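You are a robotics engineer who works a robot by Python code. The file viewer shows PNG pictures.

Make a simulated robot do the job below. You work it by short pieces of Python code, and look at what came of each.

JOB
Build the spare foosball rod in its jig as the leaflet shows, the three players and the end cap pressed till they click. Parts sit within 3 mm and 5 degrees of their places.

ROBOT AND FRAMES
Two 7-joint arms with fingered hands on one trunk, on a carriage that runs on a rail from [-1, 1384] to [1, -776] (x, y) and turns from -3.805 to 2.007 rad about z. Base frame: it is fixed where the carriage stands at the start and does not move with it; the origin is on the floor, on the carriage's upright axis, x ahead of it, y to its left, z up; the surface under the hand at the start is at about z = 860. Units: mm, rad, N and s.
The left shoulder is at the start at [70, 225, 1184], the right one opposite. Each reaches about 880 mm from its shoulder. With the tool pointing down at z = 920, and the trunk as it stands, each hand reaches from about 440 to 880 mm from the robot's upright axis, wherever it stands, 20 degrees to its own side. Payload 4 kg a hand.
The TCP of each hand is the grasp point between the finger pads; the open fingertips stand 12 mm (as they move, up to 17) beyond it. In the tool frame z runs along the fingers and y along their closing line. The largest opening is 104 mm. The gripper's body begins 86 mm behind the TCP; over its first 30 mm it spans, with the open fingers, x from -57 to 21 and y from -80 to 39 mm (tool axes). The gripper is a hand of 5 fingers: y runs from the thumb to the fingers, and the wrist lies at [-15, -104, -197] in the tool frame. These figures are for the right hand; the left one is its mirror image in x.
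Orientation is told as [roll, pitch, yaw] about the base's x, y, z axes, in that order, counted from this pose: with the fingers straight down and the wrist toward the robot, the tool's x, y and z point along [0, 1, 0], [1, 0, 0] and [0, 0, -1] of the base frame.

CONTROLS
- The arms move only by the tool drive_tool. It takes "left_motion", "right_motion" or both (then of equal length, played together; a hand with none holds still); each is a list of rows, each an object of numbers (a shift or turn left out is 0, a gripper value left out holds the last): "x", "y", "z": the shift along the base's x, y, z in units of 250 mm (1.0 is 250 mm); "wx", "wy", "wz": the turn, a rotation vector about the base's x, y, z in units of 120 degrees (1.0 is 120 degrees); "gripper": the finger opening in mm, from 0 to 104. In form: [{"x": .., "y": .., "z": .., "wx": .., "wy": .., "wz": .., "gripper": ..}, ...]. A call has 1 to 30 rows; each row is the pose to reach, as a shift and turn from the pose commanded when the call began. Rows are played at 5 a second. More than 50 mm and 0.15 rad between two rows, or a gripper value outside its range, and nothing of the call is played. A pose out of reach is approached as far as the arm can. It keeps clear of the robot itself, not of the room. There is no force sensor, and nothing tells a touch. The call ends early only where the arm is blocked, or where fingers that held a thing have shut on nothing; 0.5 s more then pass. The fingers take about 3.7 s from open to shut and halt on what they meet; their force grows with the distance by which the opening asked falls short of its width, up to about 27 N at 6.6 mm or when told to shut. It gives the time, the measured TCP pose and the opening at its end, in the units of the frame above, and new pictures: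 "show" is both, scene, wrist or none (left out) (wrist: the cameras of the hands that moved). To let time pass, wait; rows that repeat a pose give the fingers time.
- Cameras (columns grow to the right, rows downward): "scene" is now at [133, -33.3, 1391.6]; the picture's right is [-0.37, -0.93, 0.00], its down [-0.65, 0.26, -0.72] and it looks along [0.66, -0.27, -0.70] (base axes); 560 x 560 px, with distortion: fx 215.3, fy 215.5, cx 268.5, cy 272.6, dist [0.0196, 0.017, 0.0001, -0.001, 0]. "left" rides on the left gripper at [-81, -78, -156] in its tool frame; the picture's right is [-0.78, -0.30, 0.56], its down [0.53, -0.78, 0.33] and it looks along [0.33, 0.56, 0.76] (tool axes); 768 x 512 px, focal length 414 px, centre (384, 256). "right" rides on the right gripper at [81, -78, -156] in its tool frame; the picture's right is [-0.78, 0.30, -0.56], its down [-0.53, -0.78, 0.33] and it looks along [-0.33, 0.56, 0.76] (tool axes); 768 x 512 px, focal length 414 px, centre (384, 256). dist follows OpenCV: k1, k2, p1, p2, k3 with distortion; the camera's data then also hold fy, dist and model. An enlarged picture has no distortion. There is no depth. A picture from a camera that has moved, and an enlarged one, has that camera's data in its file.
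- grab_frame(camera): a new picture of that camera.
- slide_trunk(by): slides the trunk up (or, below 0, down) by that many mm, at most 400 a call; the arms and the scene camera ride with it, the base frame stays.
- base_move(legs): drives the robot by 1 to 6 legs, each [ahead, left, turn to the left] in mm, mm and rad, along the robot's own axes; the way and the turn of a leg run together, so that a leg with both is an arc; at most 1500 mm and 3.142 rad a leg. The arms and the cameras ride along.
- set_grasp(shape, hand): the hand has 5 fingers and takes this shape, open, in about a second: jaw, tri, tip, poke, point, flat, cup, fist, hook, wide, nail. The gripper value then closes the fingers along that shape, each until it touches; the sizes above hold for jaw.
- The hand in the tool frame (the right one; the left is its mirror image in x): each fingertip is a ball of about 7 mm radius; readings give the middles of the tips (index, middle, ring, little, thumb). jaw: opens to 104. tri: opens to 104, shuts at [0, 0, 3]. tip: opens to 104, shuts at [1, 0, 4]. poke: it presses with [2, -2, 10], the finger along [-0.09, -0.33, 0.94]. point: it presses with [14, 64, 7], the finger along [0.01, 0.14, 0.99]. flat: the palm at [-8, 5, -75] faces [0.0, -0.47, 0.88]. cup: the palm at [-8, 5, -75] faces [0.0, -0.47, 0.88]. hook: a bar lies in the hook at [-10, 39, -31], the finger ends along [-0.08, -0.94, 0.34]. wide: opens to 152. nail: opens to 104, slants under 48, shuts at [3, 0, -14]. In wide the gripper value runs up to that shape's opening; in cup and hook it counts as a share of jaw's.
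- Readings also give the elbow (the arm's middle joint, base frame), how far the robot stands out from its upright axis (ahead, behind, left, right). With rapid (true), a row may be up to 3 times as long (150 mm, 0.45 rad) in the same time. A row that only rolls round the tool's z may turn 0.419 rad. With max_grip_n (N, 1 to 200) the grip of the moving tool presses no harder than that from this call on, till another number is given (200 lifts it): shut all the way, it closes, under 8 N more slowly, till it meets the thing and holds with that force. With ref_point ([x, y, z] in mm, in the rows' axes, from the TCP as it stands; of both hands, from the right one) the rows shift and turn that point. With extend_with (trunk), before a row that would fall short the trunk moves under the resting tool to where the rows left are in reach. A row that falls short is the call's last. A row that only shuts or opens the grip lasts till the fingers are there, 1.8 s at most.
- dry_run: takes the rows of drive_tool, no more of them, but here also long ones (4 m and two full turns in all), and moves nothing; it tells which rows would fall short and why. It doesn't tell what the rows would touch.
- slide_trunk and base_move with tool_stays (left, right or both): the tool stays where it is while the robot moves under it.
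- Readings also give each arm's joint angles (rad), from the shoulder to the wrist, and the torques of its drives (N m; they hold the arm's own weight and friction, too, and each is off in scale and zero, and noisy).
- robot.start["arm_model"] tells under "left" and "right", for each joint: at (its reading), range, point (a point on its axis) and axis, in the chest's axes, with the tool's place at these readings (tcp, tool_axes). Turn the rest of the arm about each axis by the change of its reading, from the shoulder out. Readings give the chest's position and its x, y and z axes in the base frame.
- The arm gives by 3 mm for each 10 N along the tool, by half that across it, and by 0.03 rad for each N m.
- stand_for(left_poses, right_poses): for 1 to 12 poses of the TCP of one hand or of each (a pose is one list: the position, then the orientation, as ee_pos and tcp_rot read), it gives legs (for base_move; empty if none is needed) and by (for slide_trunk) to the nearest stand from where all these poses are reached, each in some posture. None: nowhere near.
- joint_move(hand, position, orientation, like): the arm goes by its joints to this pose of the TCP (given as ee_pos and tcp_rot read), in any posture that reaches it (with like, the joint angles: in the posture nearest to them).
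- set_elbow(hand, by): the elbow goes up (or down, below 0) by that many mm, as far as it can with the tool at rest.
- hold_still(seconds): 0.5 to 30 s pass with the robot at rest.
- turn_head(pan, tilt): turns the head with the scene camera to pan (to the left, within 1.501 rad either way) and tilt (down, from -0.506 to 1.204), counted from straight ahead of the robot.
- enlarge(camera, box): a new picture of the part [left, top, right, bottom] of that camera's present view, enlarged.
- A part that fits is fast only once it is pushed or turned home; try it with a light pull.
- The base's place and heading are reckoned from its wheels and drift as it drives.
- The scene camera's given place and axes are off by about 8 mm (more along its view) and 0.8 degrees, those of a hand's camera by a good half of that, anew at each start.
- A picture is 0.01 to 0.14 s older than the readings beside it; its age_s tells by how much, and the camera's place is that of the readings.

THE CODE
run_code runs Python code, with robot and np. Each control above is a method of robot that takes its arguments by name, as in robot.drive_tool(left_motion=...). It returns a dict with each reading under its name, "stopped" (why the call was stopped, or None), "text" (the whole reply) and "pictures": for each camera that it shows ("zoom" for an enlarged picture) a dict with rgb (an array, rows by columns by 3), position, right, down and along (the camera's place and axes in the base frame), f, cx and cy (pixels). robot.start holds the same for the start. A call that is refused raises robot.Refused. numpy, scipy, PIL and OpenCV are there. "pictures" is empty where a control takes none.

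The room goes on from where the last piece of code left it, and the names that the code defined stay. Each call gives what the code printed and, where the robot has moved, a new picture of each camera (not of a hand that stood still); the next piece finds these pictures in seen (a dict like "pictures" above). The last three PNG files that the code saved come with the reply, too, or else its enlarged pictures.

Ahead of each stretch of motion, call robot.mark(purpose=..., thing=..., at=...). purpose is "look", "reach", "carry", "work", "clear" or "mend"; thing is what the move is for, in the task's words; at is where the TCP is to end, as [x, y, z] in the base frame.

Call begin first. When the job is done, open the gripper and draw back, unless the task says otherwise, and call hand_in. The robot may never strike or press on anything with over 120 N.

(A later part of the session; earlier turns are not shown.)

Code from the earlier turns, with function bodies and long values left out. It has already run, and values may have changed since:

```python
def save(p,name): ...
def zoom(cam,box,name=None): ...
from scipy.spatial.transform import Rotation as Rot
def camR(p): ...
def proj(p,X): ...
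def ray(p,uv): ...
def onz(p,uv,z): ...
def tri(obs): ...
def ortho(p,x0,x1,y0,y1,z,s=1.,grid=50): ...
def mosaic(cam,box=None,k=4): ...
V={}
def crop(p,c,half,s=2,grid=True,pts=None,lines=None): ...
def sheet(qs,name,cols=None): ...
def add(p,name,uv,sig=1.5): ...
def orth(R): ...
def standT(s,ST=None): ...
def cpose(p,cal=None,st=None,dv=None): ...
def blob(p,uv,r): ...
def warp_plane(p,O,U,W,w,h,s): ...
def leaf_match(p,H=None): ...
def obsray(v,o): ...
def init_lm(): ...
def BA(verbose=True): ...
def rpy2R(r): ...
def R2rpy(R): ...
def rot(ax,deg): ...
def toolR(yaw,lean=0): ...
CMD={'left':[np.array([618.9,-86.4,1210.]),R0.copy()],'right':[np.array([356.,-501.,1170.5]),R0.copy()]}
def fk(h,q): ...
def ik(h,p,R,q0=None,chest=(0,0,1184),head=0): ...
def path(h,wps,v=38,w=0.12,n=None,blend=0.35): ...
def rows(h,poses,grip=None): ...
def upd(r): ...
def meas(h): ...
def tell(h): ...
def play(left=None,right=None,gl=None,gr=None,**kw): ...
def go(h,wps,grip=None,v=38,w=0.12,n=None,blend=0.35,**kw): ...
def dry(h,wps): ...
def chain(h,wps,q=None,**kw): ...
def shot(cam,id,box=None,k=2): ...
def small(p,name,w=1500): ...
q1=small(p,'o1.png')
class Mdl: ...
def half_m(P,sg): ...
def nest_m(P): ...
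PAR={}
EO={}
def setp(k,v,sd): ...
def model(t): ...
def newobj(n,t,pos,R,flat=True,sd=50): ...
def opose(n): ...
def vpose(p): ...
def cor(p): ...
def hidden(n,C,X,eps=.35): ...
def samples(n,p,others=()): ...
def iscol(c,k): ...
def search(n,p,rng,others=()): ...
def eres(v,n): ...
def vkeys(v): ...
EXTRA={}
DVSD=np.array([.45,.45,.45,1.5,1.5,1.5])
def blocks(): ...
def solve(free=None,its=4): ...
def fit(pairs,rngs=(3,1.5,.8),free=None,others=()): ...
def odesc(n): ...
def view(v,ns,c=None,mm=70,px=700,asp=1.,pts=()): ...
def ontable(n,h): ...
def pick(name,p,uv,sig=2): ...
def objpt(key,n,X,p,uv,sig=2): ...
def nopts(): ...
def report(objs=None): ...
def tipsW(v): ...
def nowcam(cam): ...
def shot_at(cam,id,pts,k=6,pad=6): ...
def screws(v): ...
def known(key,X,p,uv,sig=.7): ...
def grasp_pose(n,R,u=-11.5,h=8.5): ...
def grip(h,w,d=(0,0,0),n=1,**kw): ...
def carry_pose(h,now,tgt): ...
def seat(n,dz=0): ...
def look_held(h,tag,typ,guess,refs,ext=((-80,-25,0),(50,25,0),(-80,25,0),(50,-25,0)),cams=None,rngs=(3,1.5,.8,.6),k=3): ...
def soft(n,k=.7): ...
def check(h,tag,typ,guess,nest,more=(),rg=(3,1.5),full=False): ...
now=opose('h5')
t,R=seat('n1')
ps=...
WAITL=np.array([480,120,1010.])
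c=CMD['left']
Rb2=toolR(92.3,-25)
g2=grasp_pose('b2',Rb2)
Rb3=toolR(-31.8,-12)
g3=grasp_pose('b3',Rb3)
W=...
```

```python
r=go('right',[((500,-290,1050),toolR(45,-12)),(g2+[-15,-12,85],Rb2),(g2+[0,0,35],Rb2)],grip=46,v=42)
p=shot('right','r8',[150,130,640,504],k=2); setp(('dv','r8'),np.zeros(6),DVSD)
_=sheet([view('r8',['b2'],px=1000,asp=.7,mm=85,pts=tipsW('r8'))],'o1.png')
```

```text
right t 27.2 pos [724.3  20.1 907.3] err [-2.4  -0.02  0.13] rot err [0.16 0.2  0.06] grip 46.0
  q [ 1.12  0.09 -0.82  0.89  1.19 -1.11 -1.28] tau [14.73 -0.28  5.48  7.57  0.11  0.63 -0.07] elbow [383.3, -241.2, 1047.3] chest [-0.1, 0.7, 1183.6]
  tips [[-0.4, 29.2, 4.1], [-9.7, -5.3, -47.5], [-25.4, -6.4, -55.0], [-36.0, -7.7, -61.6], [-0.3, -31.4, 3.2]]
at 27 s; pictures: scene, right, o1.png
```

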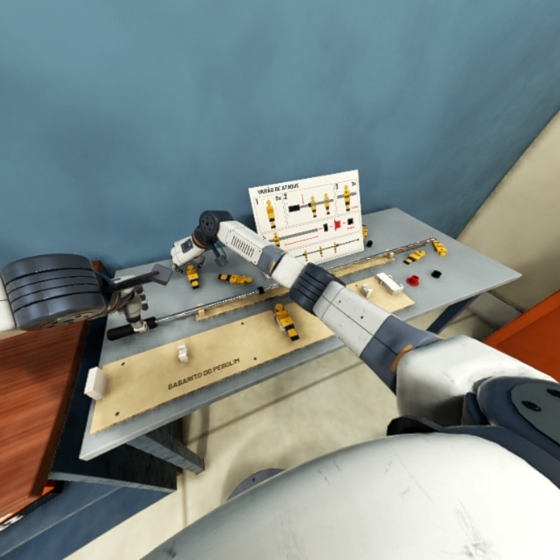

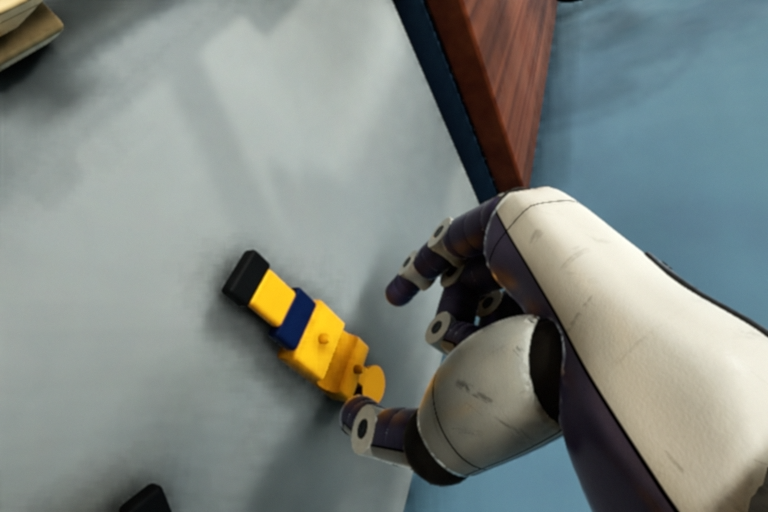

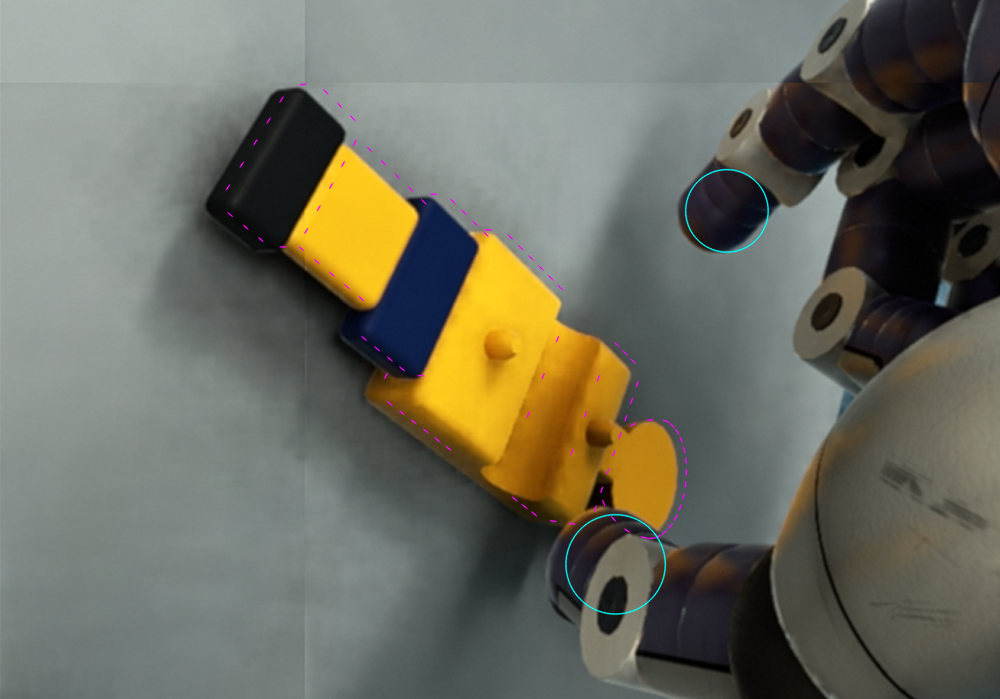

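```python
tw=tipsW('r8'); known(6,tw[0],_[0],(719,213)); known(7,tw[1],_[0],(609,570))
fit([('r8','b2')],(4,2,1,.6)); report(['b2','b3']); print(PAR['dv','r8'],PAR['dv','r0'])
MOUNT={'left':np.array([-81,-78,-156.]),'right':np.array([81,-78,-156.])}
def tcp_seen(v):
    """TCP place as the hand camera's fitted pose tells it"""
    p=V[v]; C,Rc=vpose(p); c=PAR['cal',p['cam']]; Rn=Rc@Rot.from_rotvec(c[3:]*1e-3).as_matrix().T; Cn=C-Rn@c[:3]
    Rm=orth(sum(q['tcp'][1].T@camR(q).T for q in V.values() if q['cam']==p['cam'] and 'tcp' in q))
    Rt=Rn@Rm.T; return Cn-Rt@MOUNT[p['cam']],Rt
for v in('l1','l2','l4','l5','l6','l7','r8'):
    print(v,'seen-cmd',tcp_seen(v)[0]-V[v]['cmd'][0],'read-cmd',V[v]['tcp'][0]-V[v]['cmd'][0],'camread-cmd',V[v]['position']-V[v]['tcp'][1]@MOUNT[V[v]['cam']]-V[v]['cmd'][0])
```

```text
r8/b2:78,0.22
('cal', 'scene') [ -3.11   0.36 -11.16  13.58  -3.13  -1.55] +- [0.63 0.64 0.48 1.05 1.1  0.94]
('cal', 'left') [ 0.93 -1.01  3.55 -2.79  7.5   2.77] +- [0.3  0.33 0.36 0.97 0.92 1.05]
('cal', 'right') [-1.85 -4.92  5.56 -0.64  9.51  2.08] +- [0.5  0.48 0.5  1.57 1.54 1.44]
('st', 0) [-0.  0.  0.] +- [0. 0. 0.]
('z', 'board') [871.53] +- [0.49]
('z', 'table') [859.91] +- [0.45]
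('sh', 'half') [-29.99  20.02  16.01  12.22 -44.62  12.65   5.96 -63.61   8.87   4.21 -74.8   10.7    6.22  34.09  11.08   7.18   1.76] +- 
('sh', 'nest') [-34.92 -31.    19.88  16.76  21.03 -20.24  14.15  21.03  23.71   9.63  45.92  14.91   4.36  17.83] +- 
b2 [739.7   20.74 872.12] rpy [ 0.   -0.    2.44] +- [0.3  0.27 0.44 0.   0.   0.06]
b3 [ 653.09 -126.02  872.11] rpy [  -0.     -0.   -121.74] +- [0.29 0.2  0.44 0.   0.   0.07]
[ 0.38 -0.2   0.21 -0.54  0.49  1.07] [-0.42  0.09 -0.19  0.49  0.24 -0.91]
l1 seen-cmd [ 1.21  0.48 -1.73] read-cmd [ 1.1 -0.2 -0.7] camread-cmd [ 0.85  1.28 -1.88]
l2 seen-cmd [ 1.    1.25 -1.42] read-cmd [0.82 0.34 1.31] camread-cmd [ 2.04  0.29 -1.49]
l4 seen-cmd [-0.55 -1.74 -1.44] read-cmd [-1.06 -1.57 -0.6 ] camread-cmd [-0.32 -1.79 -1.38]
l5 seen-cmd [-0.35 -1.2   0.16] read-cmd [-0.38 -0.55  0.45] camread-cmd [ 0.04 -0.73  0.53]
l6 seen-cmd [-0.44 -0.88  0.47] read-cmd [ 0.33 -0.05  1.18] camread-cmd [-0.77 -1.09 -0.11]
l7 seen-cmd [ 1.05  0.67 -1.75] read-cmd [ 0.8 -0.6 -1.4] camread-cmd [ 1.33  0.98 -1.24]
r8 seen-cmd [-2.55  0.18 -2.21] read-cmd [-2.4  -0.02  0.13] camread-cmd [-2.86 -0.14 -2.56]
at 27 s; pictures: none, as the robot has not moved
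```

```python
err=tcp_seen('r8')[0]-CMD['right'][0]
g2=grasp_pose('b2',Rb2,h=8.9)-err; print(g2)
ps=path('right',[(g2+[0,0,12],Rb2),(g2,Rb2)],v=14); n=len(ps)
r=play(right=ps+[ps[-1]],gr=[46]*n+[22],max_grip_n=14)
def grip_look(h,tag,typ,src,flat=True):
    v=h[0]+tag; shot(h,v,[192,190,576,440],k=2); setp(('dv',v),np.zeros(6),DVSD); n='g'+tag
    newobj(n,typ,*opose(src),flat=False); fit([(v,n)],(3,1.5,.7),'obj'); odesc(src); odesc(n)
    s=sheet([view(v,[n],px=800,asp=.7,pts=tipsW(v))],'o1.png'); EO.pop((v,n),None); return s
_=grip_look('right','9','back','b2')
```

```text
[729.33  20.02 874.1 ]
right t 29.8 pos [729.4  20.  873.9] err [ 0.07 -0.02 -0.2 ] rot err [0.23 0.09 0.06] grip 29.2
  q [ 1.09  0.07 -0.81  0.82  1.19 -1.06 -1.35] tau [14.99 -0.59  4.95  7.35  0.2   0.63 -0.15] elbow [379.3, -233.2, 1037.0] chest [-0.1, 0.5, 1183.6]
  tips [[1.1, 20.9, 2.7], [-8.5, -4.0, -53.0], [-24.8, -7.5, -61.3], [-35.7, -7.7, -66.1], [0.1, -20.9, 2.6]]
r9/g9:62,0.32
b2 [739.7   20.74 872.12] rpy [ 0.   -0.    2.44] +- [0.3  0.27 0.44 0.   0.   0.06]
g9 [739.46  20.93 871.65] rpy [ 0.37 -0.24  2.65] +- [0.37 0.23 0.31 0.53 0.17 0.13]
at 30 s; pictures: scene, right, o1.png
```

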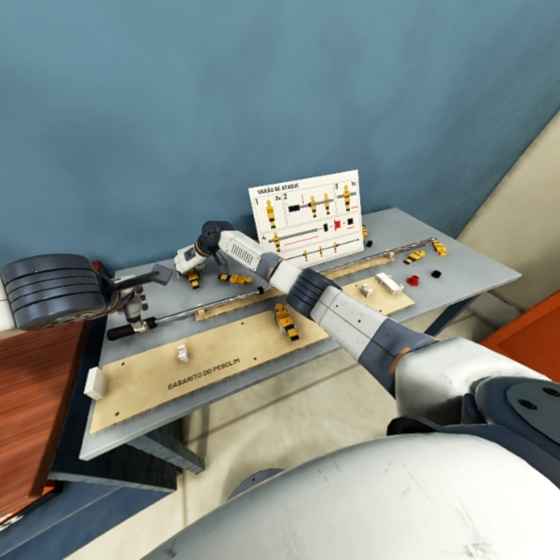

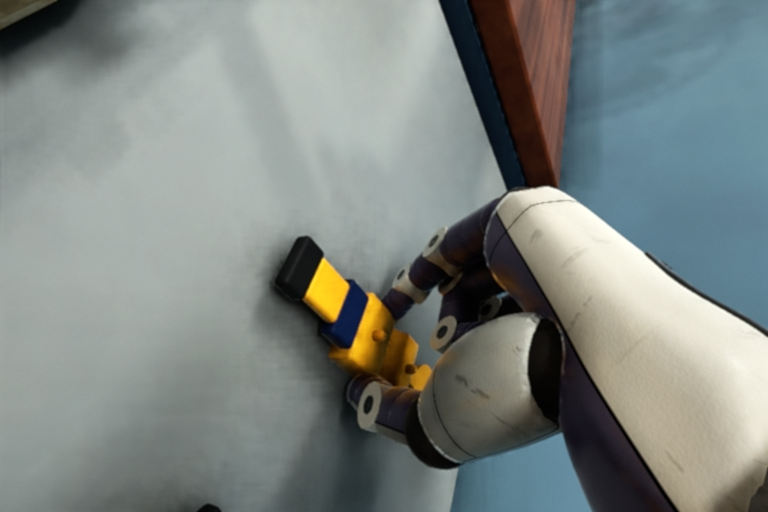

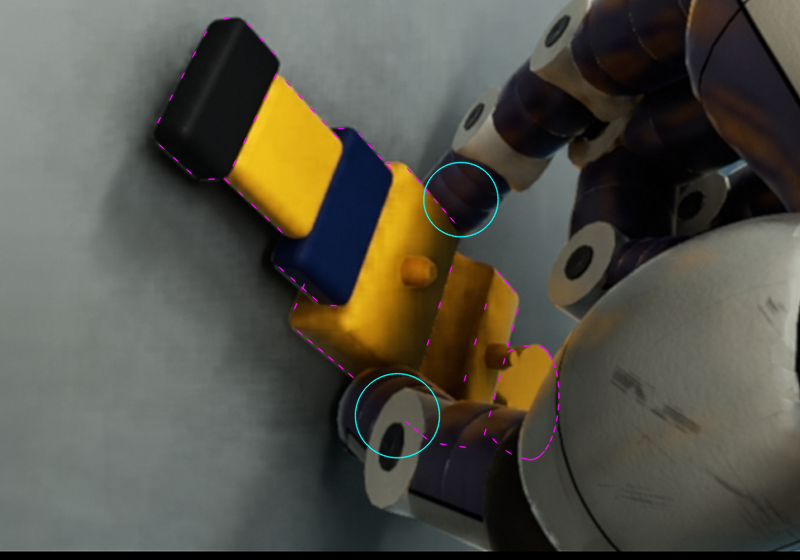

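```python
def tips_in(v,n):
    p,R=tcp_seen(v); t,Ro=opose(n); return np.array([(p+R@V[v]['tips'][i]-t)@Ro for i in(0,4)])
print(tips_in('r9','g9'),tcp_seen('r9')[0]); print(tips_in('l4','h4'))
```

```text
[[-12.32  20.28  -2.47]
 [-11.73 -21.52  -1.91]] [726.92  19.73 872.06]
[[-12.1  -20.81  -4.67]
 [-11.4   21.01  -4.87]]
at 30 s; pictures: none, as the robot has not moved
```

```python
pt,Rt=carry_pose('right',opose('g9'),seat('n2',10)); c=CMD['right']
robot.mark(purpose='carry',thing='back half of the second player',at=(pt-[0,0,10]).tolist())
r=go('right',[(c[0]+[-3,0,75],c[1]),((510,-200,970),Rt),(pt+[0,0,40],Rt),(pt,Rt)])
_=check('right','10','back',seat('n2',10),'n2',['n1','B1'])
print(tips_in('r10','h10'))
```

```text
right t 34.3 pos [ 427.3 -387.2  912.9] err [ 1.6  -0.97 -1.18] rot err [-0.14  0.07 -0.  ] grip 29.0
  q [ 0.19  1.75 -0.6   1.96  2.38 -0.69 -1.92] tau [ 5.08 15.57  8.95  0.38  0.18  0.21 -0.05] elbow [74.2, -558.9, 1233.8] chest [-0.6, 0.4, 1183.6]
  tips [[0.9, 21.0, 3.9], [-9.2, -3.3, -58.0], [-24.3, -5.2, -65.8], [-37.1, -6.1, -71.1], [0.4, -20.4, 2.1]]
r10 sc2f off mm [ 1.56 -0.05] [1.15 1.  ]
s10 sc3n off mm [-0.26  0.03] [1.08 1.03]
r10/n2:6,0.19 r10/n1:17,0.88 r10/B1:82,0.34 s10/n2:27,0.21 s10/n1:7,0.11 s10/B1:26,0.18
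r10/h10:63,0.54 s10/h10:76,0.27
r10/h10:65,0.45 s10/h10:76,0.25 r10/n2:6,0.15 r10/n1:17,0.31 r10/B1:82,0.26 s10/n2:27,0.20 s10/n1:7,0.09 s10/B1:26,0.20
n2 [ 435.61 -385.45  889.76] rpy [-0.    0.    0.21] +- [0.33 0.27 0.41 0.   0.   0.07]
h10 [ 437.69 -386.65  911.31] rpy [-1.04 -0.15 -0.41] +- [0.33 0.28 0.41 0.39 0.1  0.09]
dv [-0.58  0.32  0.09  0.59 -0.64 -1.14] [-0.05  0.02 -0.12  0.12  0.14  0.12]
rel to nest [ 2.07 -1.2  21.56]
[[-11.17  20.54  -3.1 ]
 [-11.25 -20.88  -1.62]]
at 34 s; pictures: scene, right, o1.png
```

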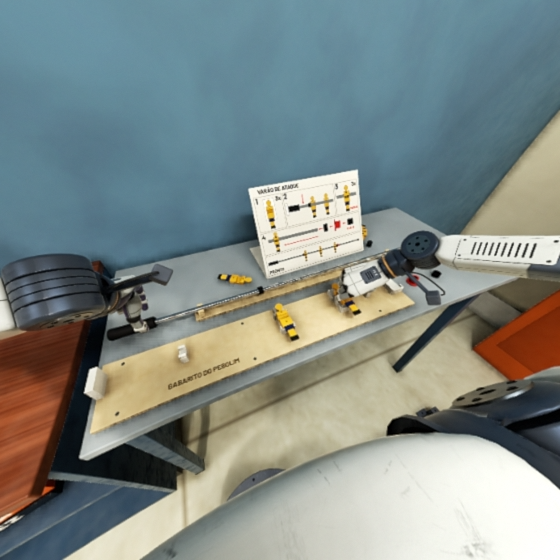

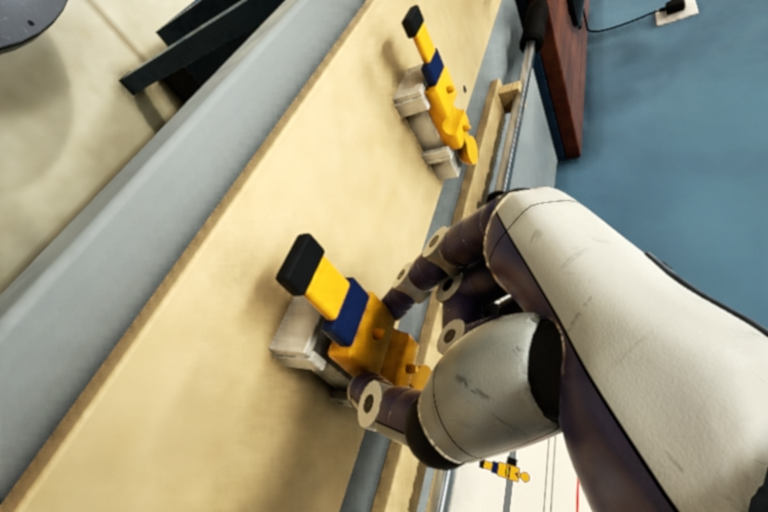

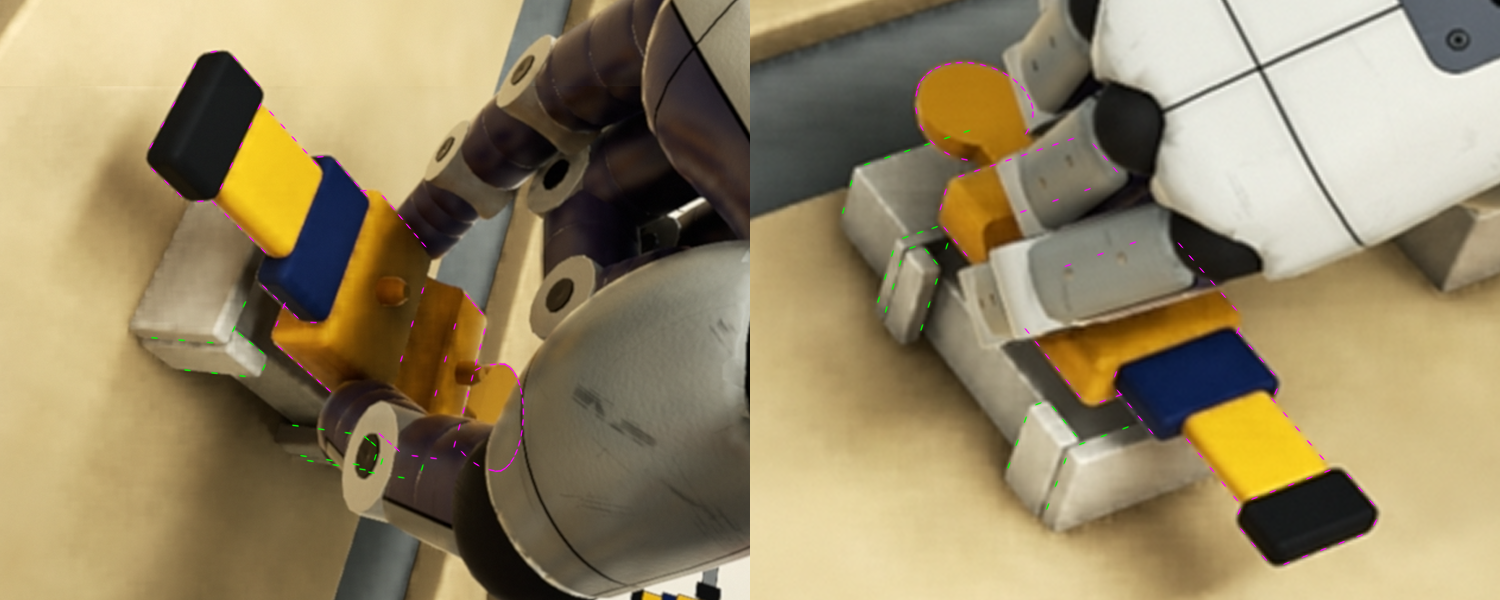

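```python
now=soft('h10')
r=play(right=[carry_pose('right',now,seat('n2',dz)) for dz in (8,6.5,5.3,3.3,1.3,-.2)])
_=check('right','11','back',seat('n2'),'n2',['n1','B1'])
```

```text
right t 35.7 pos [ 424.5 -385.4  906.7] err [ 0.87 -0.2   1.96] rot err [0.04 0.14 0.13] grip 29.0
  q [ 0.2   1.74 -0.62  1.95  2.41 -0.7  -1.96] tau [ 4.2  14.4   7.62  0.34  0.12 -0.45 -0.03] elbow [78.8, -560.5, 1231.5] chest [0.0, 0.6, 1183.6]
  tips [[0.4, 20.9, 4.1], [-9.2, -3.3, -58.0], [-24.3, -5.2, -65.8], [-37.1, -6.1, -71.1], [0.4, -20.4, 2.1]]
s11 sc3n off mm [-0.04  0.21] [1.08 1.04]
r11/n2:8,0.93 r11/n1:15,0.41 r11/B1:81,0.24 s11/n2:24,0.42 s11/n1:7,0.09 s11/B1:26,0.13
r11/h11:67,0.62 s11/h11:77,0.34
r11/h11:60,0.57 s11/h11:79,0.21 r11/n2:5,0.35 r11/n1:15,0.30 r11/B1:81,0.22 s11/n2:22,0.35 s11/n1:7,0.06 s11/B1:26,0.16
n2 [ 435.64 -385.39  889.81] rpy [-0.    0.    0.21] +- [0.31 0.26 0.39 0.   0.   0.06]
h11 [ 435.5  -385.38  903.93] rpy [0.16 3.98 0.2 ] +- [0.32 0.27 0.4  0.36 0.09 0.1 ]
dv [-0.2  -0.11 -0.04 -0.3  -0.57 -0.57] [ 0.03 -0.01  0.03 -0.07  0.01 -0.5 ]
rel to nest [-0.15  0.02 14.12]
at 36 s; pictures: scene, right, o1.png
```

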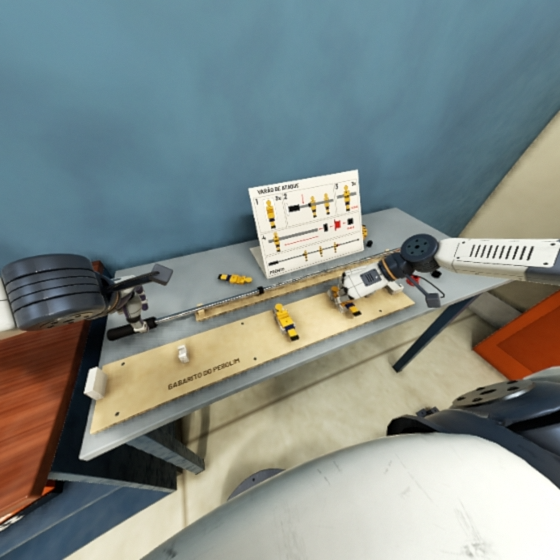

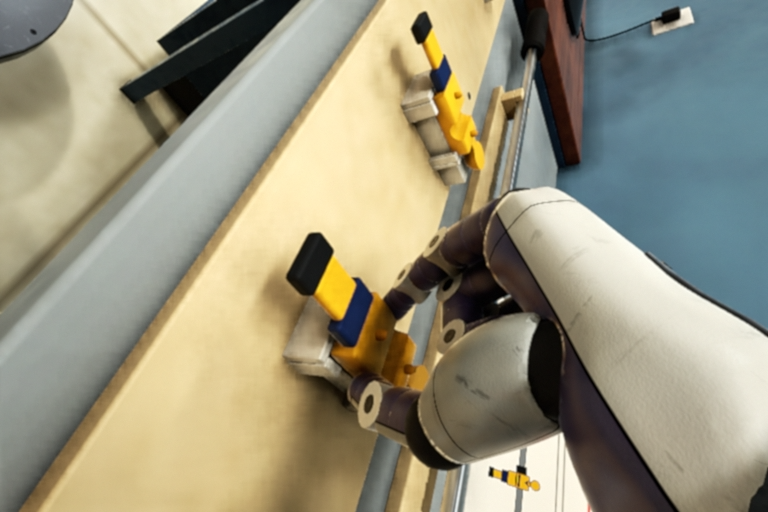

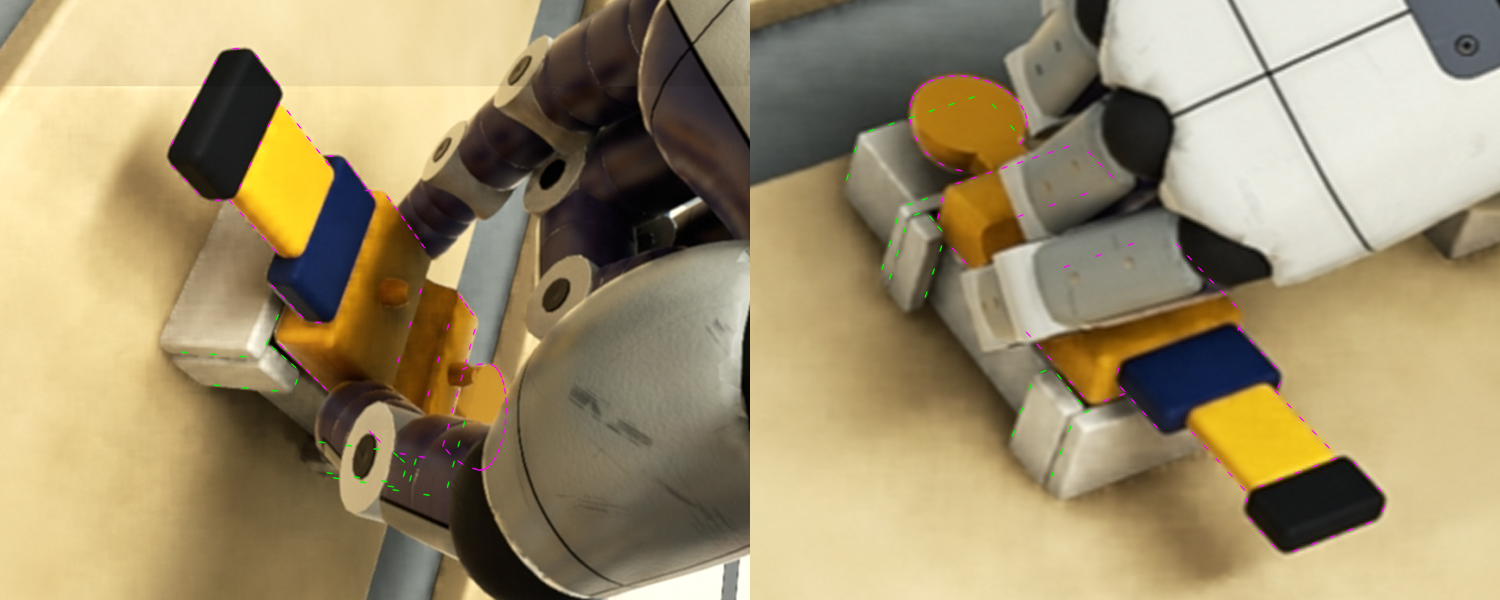

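```python
now=opose('h11'); t,R=seat('n2')
ps=[carry_pose('right',now,(now[0]+[1.1,0,0.2],now[1])),carry_pose('right',now,(now[0]+[1.2,0,0],now[1])),carry_pose('right',now,(t+[.7,0,1.2],R@rot('y',2))),carry_pose('right',now,(t+[.2,0,0.2],R))]
r=play(right=ps)
_=check('right','12','back',seat('n2'),'n2',['n1','B1'])
```

```text
right t 36.9 pos [ 424.8 -384.8  904.5] err [0.85 0.41 2.08] rot err [-0.12 -0.17  0.03] grip 29.0
  q [ 0.24  1.77 -0.72  1.98  2.49 -0.61 -2.09] tau [ 3.37 13.46  4.77  0.6   0.02 -0.66 -0.11] elbow [71.9, -563.1, 1238.9] chest [-0.3, 1.0, 1183.6]
  tips [[0.4, 20.9, 4.1], [-9.2, -3.3, -58.0], [-24.3, -5.2, -65.8], [-37.1, -6.1, -71.1], [-1.0, -20.3, 1.6]]
s12 sc3n off mm [-0.09 -0.06] [1.06 1.05]
r12/n2:none r12/n1:15,0.34 r12/B1:81,0.29 s12/n2:19,0.31 s12/n1:7,0.20 s12/B1:27,0.15
r12/h12:65,0.41 s12/h12:74,0.40
r12/h12:61,0.27 s12/h12:75,0.22 r12/n2:none r12/n1:15,0.30 r12/B1:81,0.28 s12/n2:19,0.28 s12/n1:7,0.20 s12/B1:27,0.15
n2 [ 435.57 -385.3   889.91] rpy [-0.    0.    0.19] +- [0.3  0.25 0.39 0.   0.   0.06]
h12 [ 435.74 -385.22  903.94] rpy [-0.03  3.42  0.14] +- [0.32 0.28 0.42 0.36 0.08 0.1 ]
dv [-0.45  0.19 -0.34 -0.56  0.53 -0.64] [ 0.01  0.09 -0.2   0.17 -0.01 -0.12]
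rel to nest [ 0.17  0.08 14.03]
at 37 s; pictures: scene, right, o1.png
```

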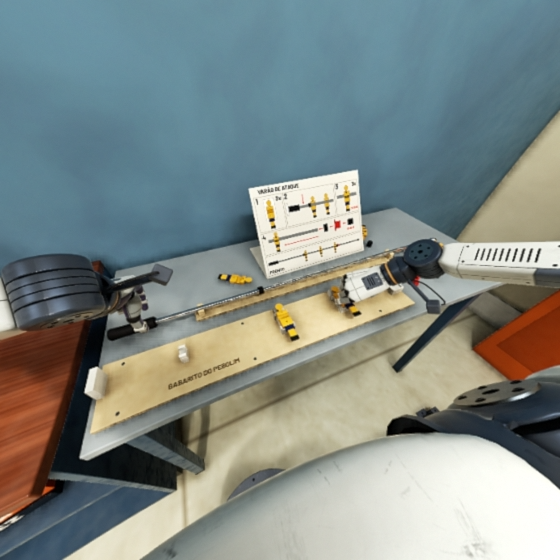

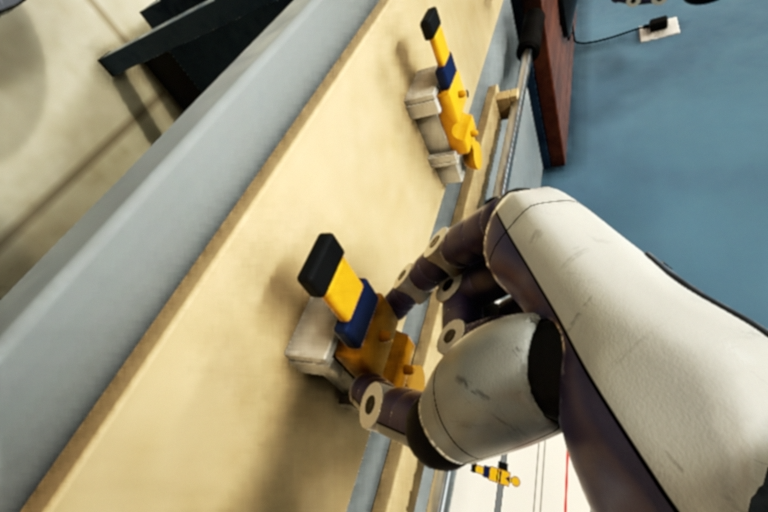

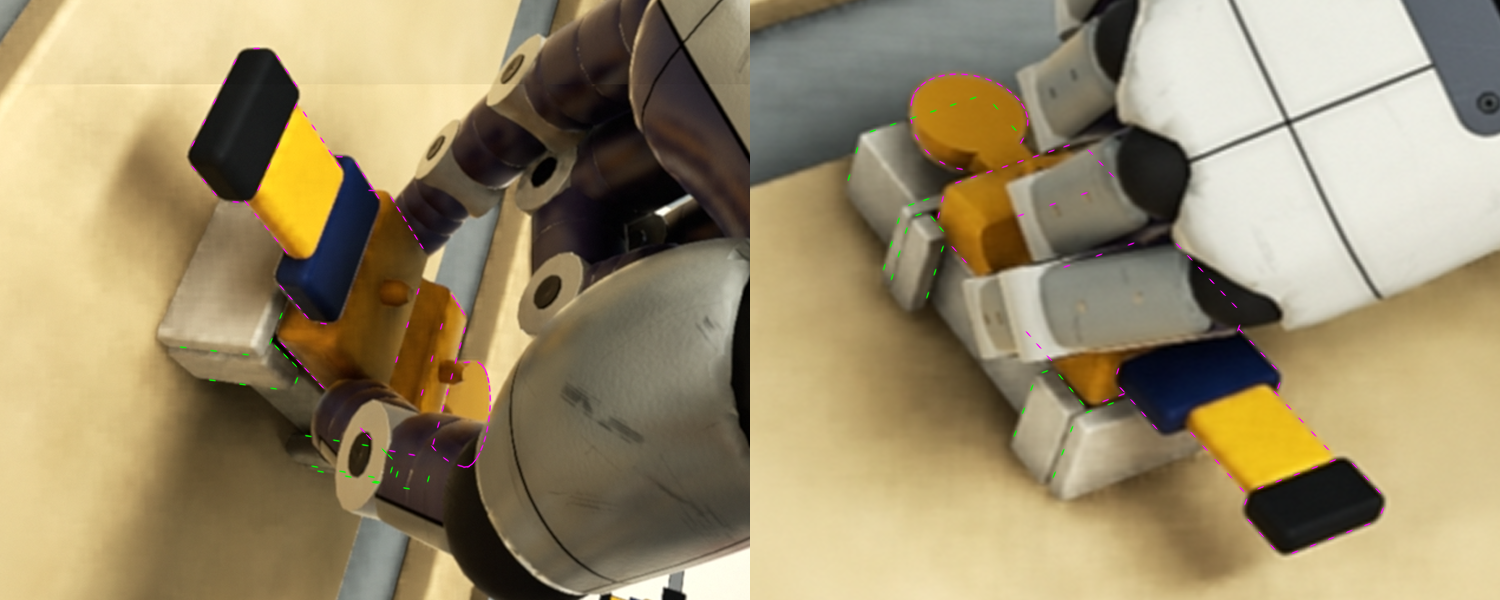

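```python
c=CMD['right']
ps=[(c[0]+np.array(d),c[1]) for d in((.2,0,2.2),(1.0,0,2.7),(1.3,0,2.5),(1.1,0,1.2),(.6,0,0.))]
r=play(right=ps)
_=check('right','13','back',seat('n2'),'n2',['n1','B1'])
```

```text
right t 38.2 pos [ 425.2 -385.1  903.5] err [0.65 0.11 1.08] rot err [ 0.05  0.12 -0.08] grip 29.1
  q [ 0.24  1.76 -0.72  1.98  2.48 -0.61 -2.08] tau [ 5.04 14.84  7.25  0.46  0.19 -0.15 -0.15] elbow [71.5, -561.6, 1237.4] chest [-0.3, 0.7, 1183.6]
  tips [[0.4, 20.9, 4.1], [-9.2, -3.3, -58.0], [-24.3, -5.2, -65.8], [-37.1, -6.1, -71.1], [0.9, -19.8, 2.8]]
s13 sc3n off mm [-0.11  0.06] [1.07 1.02]
r13/n2:none r13/n1:15,0.47 r13/B1:83,0.20 s13/n2:21,0.27 s13/n1:7,0.04 s13/B1:26,0.17
r13/h13:64,0.40 s13/h13:76,0.40
r13/h13:60,0.29 s13/h13:76,0.22 r13/n2:none r13/n1:14,0.42 r13/B1:82,0.19 s13/n2:21,0.21 s13/n1:7,0.06 s13/B1:26,0.18
n2 [ 435.6  -385.32  889.88] rpy [-0.    0.    0.19] +- [0.29 0.25 0.38 0.   0.   0.06]
h13 [ 435.68 -385.61  902.24] rpy [-0.57 -0.19  0.26] +- [0.31 0.28 0.42 0.38 0.09 0.09]
dv [ 0.21 -0.06 -0.19  0.04  1.85  0.84] [-0.03  0.04 -0.18  0.18  0.07 -0.15]
rel to nest [ 0.09 -0.28 12.36]
at 38 s; pictures: scene, o1.png
```

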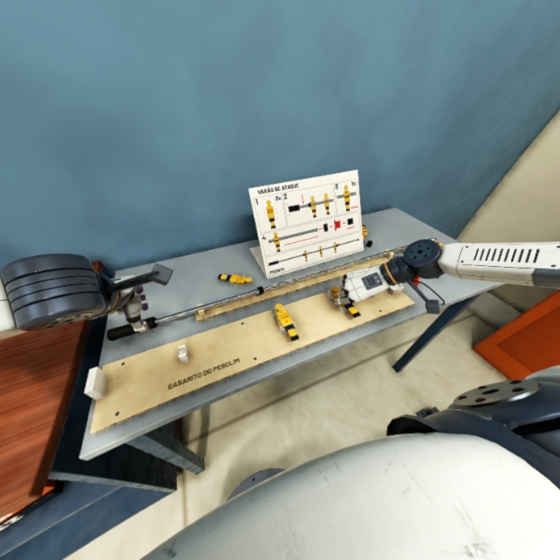

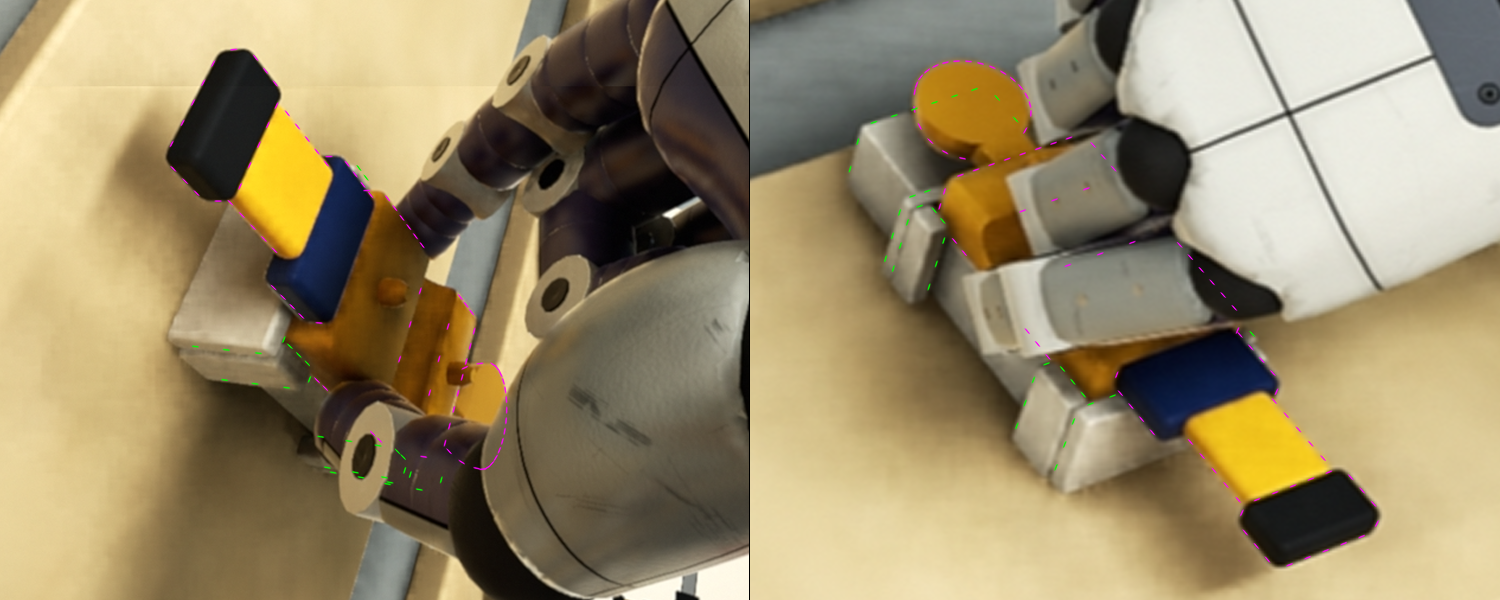

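```python
Rb3=toolR(-31.7,-12); g3=grasp_pose('b3',Rb3,h=8.4); c=CMD['right']
W=[(c[0]+[0,0,55],c[1]),((520,-220,985),toolR(30,-20)),(g3+[-8,-5,80],Rb3),(g3+[0,0,35],Rb3)]
W2=[(g3,Rb3),(g3+[0,0,70],Rb3),((500,-250,980),toolR(20,-12)),((424,-575,950),toolR(90,-12)),((424,-575,902),toolR(90,-12))]
def ok(h,W):
    t=robot.dry_run(**{h+'_motion':rows(h,[(np.array(p,float),R) for p,R in W])})['text']; print(t.split('\n')[0]); return t.startswith('every')
if ok('right',W+W2):
    robot.mark(purpose='clear',thing='back half of the second player',at=W[0][0].tolist())
    grip('right',46)
    robot.mark(purpose='reach',thing='back half of the third player',at=g3.tolist())
    go('right',W,w=.135)
    shot('right','r14',[150,130,640,504],k=2); setp(('dv','r14'),np.zeros(6),DVSD); fit([('r14','b3')],(3,1.5,.7)); odesc('b3'); print(PAR['dv','r14'],tcp_seen('r14')[0]-CMD['right'][0])
    _=sheet([view('r14',['b3'],px=900,asp=.7,mm=85,pts=tipsW('r14'))],'o1.png')
```

```text
every row is in reach
right t 39.5 pos [ 424.5 -385.7  901.5] err [-0.05 -0.49 -0.92] rot err [ 0.05  0.12 -0.08] grip 48.0
  q [ 0.24  1.76 -0.72  1.98  2.48 -0.61 -2.09] tau [ 5.22 15.66  8.64  0.27  0.25 -0.01 -0.14] elbow [71.5, -561.6, 1237.4] chest [-0.1, 0.5, 1183.6]
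  tips [[-0.2, 29.8, 3.9], [-8.5, -3.9, -48.0], [-24.1, -6.3, -56.0], [-37.3, -8.1, -63.3], [0.0, -30.7, 2.8]]
right t 46.2 pos [ 657.  -117.1  905.4] err [-2.21 -1.41 -1.58] rot err [-0.02  0.14  0.13] grip 48.1
  q [ 1.42  0.28 -1.59  1.29  0.8  -1.66  1.5 ] tau [14.49  1.07  8.4   1.39 -0.69 -0.27 -0.11] elbow [397.3, -299.5, 1136.4] chest [-0.2, 0.7, 1183.3]
  tips [[-0.2, 29.8, 3.9], [-9.3, -3.9, -47.1], [-25.0, -6.4, -55.8], [-37.0, -9.4, -61.8], [0.0, -30.7, 2.8]]
r14/b3:93,0.26
b3 [ 652.54 -126.19  872.71] rpy [  -0.     -0.   -121.77] +- [0.21 0.17 0.38 0.   0.   0.05]
[-0.25 -0.49 -0.37  0.19 -0.3   0.1 ] [-0.65 -1.3  -1.26]
at 46 s; pictures: scene, right, o1.png
```

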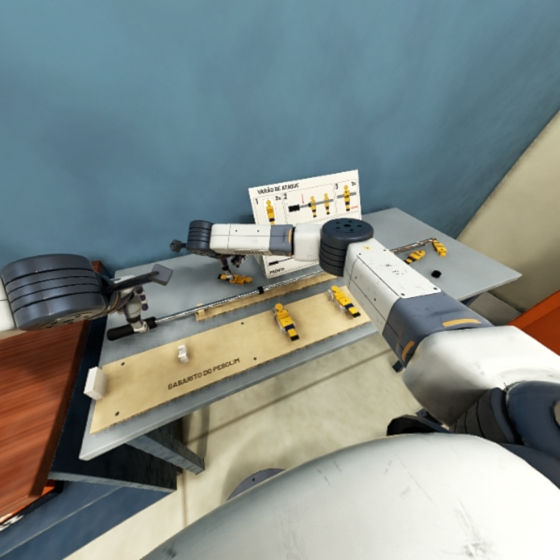

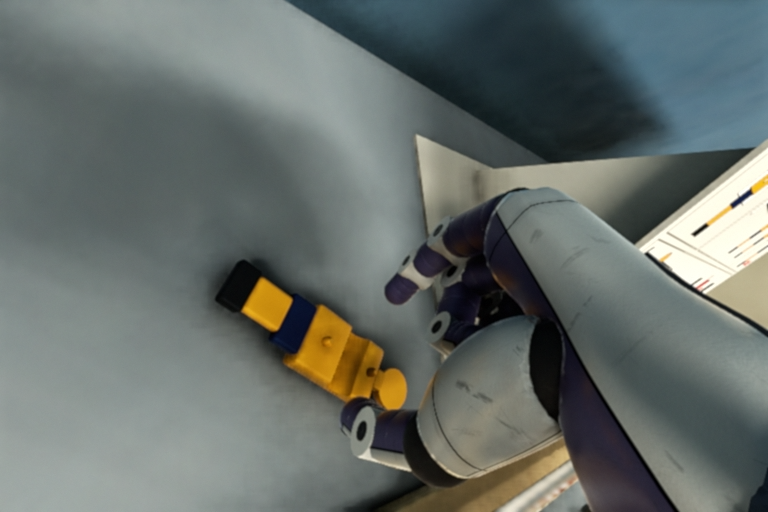

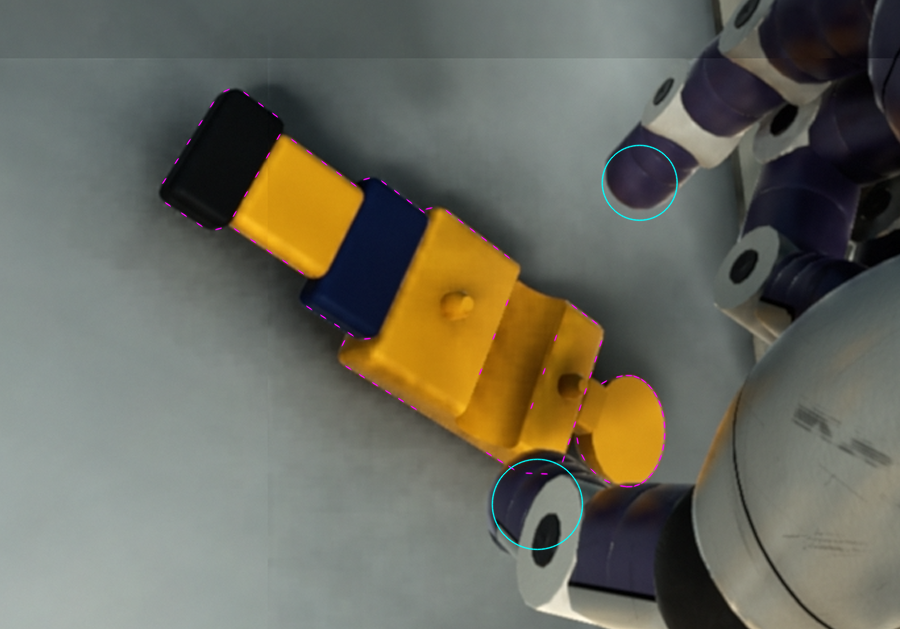

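```python
import inspect
def Rmount(cam): return orth(sum(q['tcp'][1].T@camR(q).T for q in V.values() if q['cam']==cam and 'tcp' in q))
def known_tool(key,cam,Xt,o,sig=.7):
    Rm=Rmount(cam); Xt=np.array(Xt,float)
    def f():
        c=PAR['cal',cam]; Y=((Xt-MOUNT[cam])@Rm-c[:3])@Rot.from_rotvec(c[3:]*1e-3).as_matrix(); return (Y[:2]-o*Y[2])/sig
    EXTRA['kn',key]=([('cal',cam)],f)
for key,cam,Xt in((1,'left',V['l1']['tips'][0]),(3,'right',robot.start['right_fingertips'][0]),(6,'right',V['r8']['tips'][0]),(7,'right',V['r8']['tips'][4])):
    known_tool(key,cam,Xt,inspect.getclosurevars(EXTRA['kn',key][1]).nonlocals['o'])
for key in(2,4,5):
    k,f=EXTRA['kn',key]; EXTRA['kn',key]=(k,lambda f=f:f()*.6)
def tipsW(v):
    p,R=tcp_seen(v); return [np.r_[p+R@V[v]['tips'][i],r] for i,r in((0,6.7),(4,8.5))]
solve(); report(['b3','n1','n2','n3'])
err=tcp_seen('r14')[0]-CMD['right'][0]; g3=grasp_pose('b3',Rb3,h=8.6)-err; print(err,g3)
ps=path('right',[(g3+[0,0,12],Rb3),(g3,Rb3)],v=14); n=len(ps)
r=play(right=ps+[ps[-1]],gr=[46]*n+[22],max_grip_n=14)
_=grip_look('right','15','back','b3'); print(tips_in('r15','g15'))
```

```text
('cal', 'scene') [ -4.08   0.86 -10.65  13.64  -1.51  -0.81] +- [0.52 0.61 0.52 0.92 0.88 0.73]
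('cal', 'left') [ 1.19 -0.57  3.8  -2.14  7.77  4.1 ] +- [0.29 0.32 0.4  0.91 0.89 0.91]
('cal', 'right') [-3.47 -5.1   5.47 -1.3  10.57  2.2 ] +- [0.35 0.29 0.39 1.01 0.92 0.9 ]
('st', 0) [0. 0. 0.] +- [0. 0. 0.]
('z', 'board') [871.37] +- [0.45]
('z', 'table') [859.54] +- [0.45]
('sh', 'half') [-29.97  19.96  15.97  12.41 -44.6   12.62   5.98 -63.52   8.83   4.15 -74.72  10.67   6.16  33.98  11.06   7.16   1.71] +- 
('sh', 'nest') [-34.9  -30.99  19.84  16.77  21.   -20.24  14.11  20.98  23.68   9.63  45.85  14.89   4.38  17.86] +- 
b3 [ 652.61 -126.22  871.93] rpy [  -0.     -0.   -121.77] +- [0.22 0.19 0.45 0.   0.   0.06]
n1 [ 435.29 -195.18  889.22] rpy [0.   0.   0.13] +- [0.21 0.18 0.43 0.   0.   0.09]
n2 [ 435.28 -385.34  889.21] rpy [-0.    0.    0.15] +- [0.26 0.23 0.43 0.   0.   0.06]
n3 [ 435.39 -575.55  889.23] rpy [-0.    0.    0.15] +- [0.37 0.34 0.43 0.   0.   0.09]
[-0.63 -1.5  -1.16] [ 659.67 -114.34  872.62]
right t 48.6 pos [ 659.  -114.6  873.2] err [-0.67 -0.26  0.58] rot err [ 0.02 -0.01  0.13] grip 29.5
  q [ 1.37  0.26 -1.6   1.25  0.76 -1.61  1.51] tau [14.38  0.54  8.39  1.18 -0.61 -0.43 -0.17] elbow [396.9, -293.9, 1115.6] chest [-0.1, 0.5, 1183.4]
  tips [[0.0, 20.1, 3.8], [-7.8, -3.8, -53.0], [-25.3, -7.4, -60.0], [-35.7, -6.1, -66.1], [0.0, -20.7, 2.8]]
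r15/g15:63,0.38
b3 [ 652.61 -126.22  871.93] rpy [  -0.     -0.   -121.77] +- [0.22 0.19 0.45 0.   0.   0.06]
g15 [ 650.93 -125.68  870.9 ] rpy [   0.16   -0.32 -122.11] +- [0.1  0.25 0.27 0.39 0.47 0.16]
[[-12.64  20.4   -3.72]
 [-12.51 -20.4   -2.61]]
at 49 s; pictures: scene, right, o1.png
```

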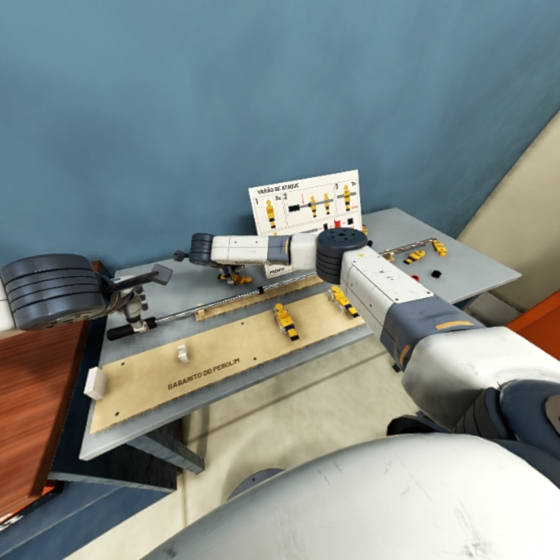

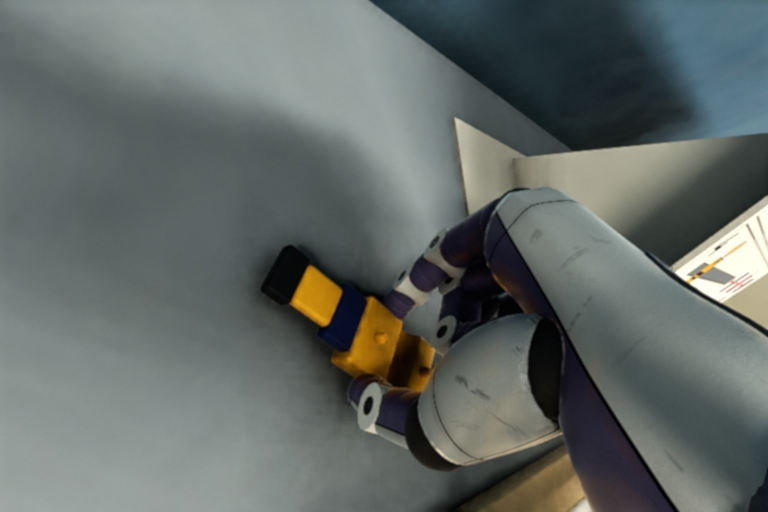

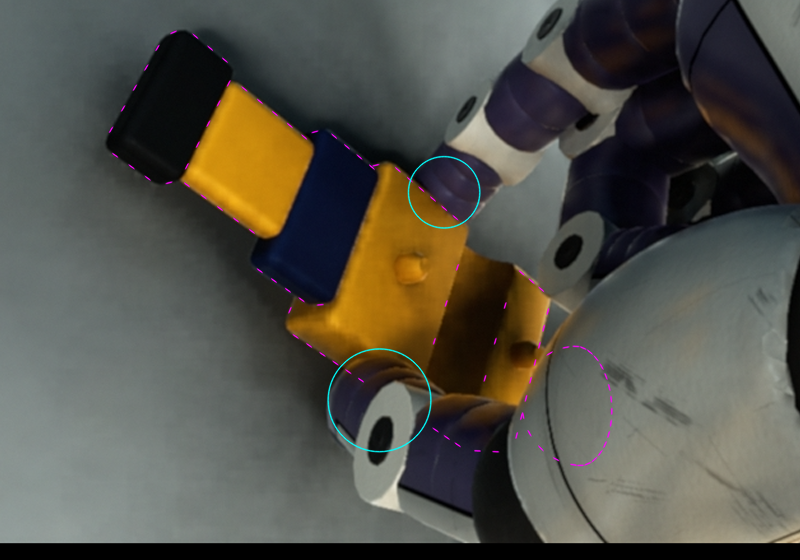

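```python
def inseat(B,n): EXTRA['z',B]=([('ob',B),('ob',n),('sh','half')],lambda:np.r_[(PAR['ob',B][2]-PAR['ob',n][2]-PAR['sh','half'][3])/.1,PAR['ob',B][3:5]/.2,(PAR['ob',B][:2]-PAR['ob',n][:2])/.4])
newobj('B2','back',*seat('n2'),flat=False); inseat('B2','n2')
t,R=seat('n3',11); hov=(t+[-1,0,0],R@rot('y',5))
pt,Rt=carry_pose('right',(opose('g15')[0]+[.8,0,.8],opose('g15')[1]),hov); c=CMD['right']
W=[(c[0]+[-3,0,70],c[1]),((500,-260,975),toolR(25,-10)),(pt+[0,0,40],Rt),(pt,Rt)]
if ok('right',W):
    robot.mark(purpose='carry',thing='back half of the third player',at=(pt-[0,0,11]).tolist())
    r=go('right',W,w=.135)
    _=check('right','16','back',hov,'n3',['n2','B2'])
    print(tips_in('r16','h16'))
```

```text
every row is in reach
right t 53.3 pos [ 420.1 -575.5  916.4] err [-0.61 -0.62  1.57] rot err [0.3  0.15 0.13] grip 29.0
  q [ 1.42  1.47 -1.63  1.15  2.29 -1.52 -2.03] tau [ 6.61  3.83  9.11  0.12  0.32 -0.36 -0.1 ] elbow [123.9, -561.9, 1174.6] chest [0.0, 0.4, 1183.7]
  tips [[0.9, 19.7, 3.5], [-8.2, -3.4, -59.0], [-25.0, -4.9, -66.2], [-37.2, -5.0, -70.0], [1.2, -20.6, 3.1]]
r16 sc3n off mm [ 2.03 -1.27] [1.07 1.  ]
s16 sc3f off mm [-0.06 -0.07] [1.05 1.  ]
s16 sc3n off mm [-0.03  0.1 ] [1.07 1.01]
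r16/n3:13,0.46 r16/n2:16,0.42 r16/B2:84,0.34 s16/n3:34,0.30 s16/n2:none s16/B2:51,0.20
r16/h16:65,0.44 s16/h16:82,0.38
r16/h16:63,0.33 s16/h16:82,0.22 r16/n3:13,0.23 r16/n2:15,0.47 r16/B2:84,0.29 s16/n3:33,0.20 s16/n2:none s16/B2:51,0.18
n3 [ 435.49 -575.05  889.34] rpy [-0.    0.    0.16] +- [0.33 0.3  0.42 0.   0.   0.09]
h16 [ 432.41 -575.85  914.15] rpy [-0.45  5.8  -0.46] +- [0.33 0.31 0.43 0.35 0.1  0.12]
dv [-1.01  0.61 -0.39 -1.68 -1.86 -0.93] [-0.01 -0.01  0.19 -0.29  0.07 -0.45]
rel to nest [-3.08 -0.8  24.8 ]
[[-12.83  20.07  -3.1 ]
 [-12.41 -20.23  -3.05]]
at 53 s; pictures: scene, right, o1.png
```

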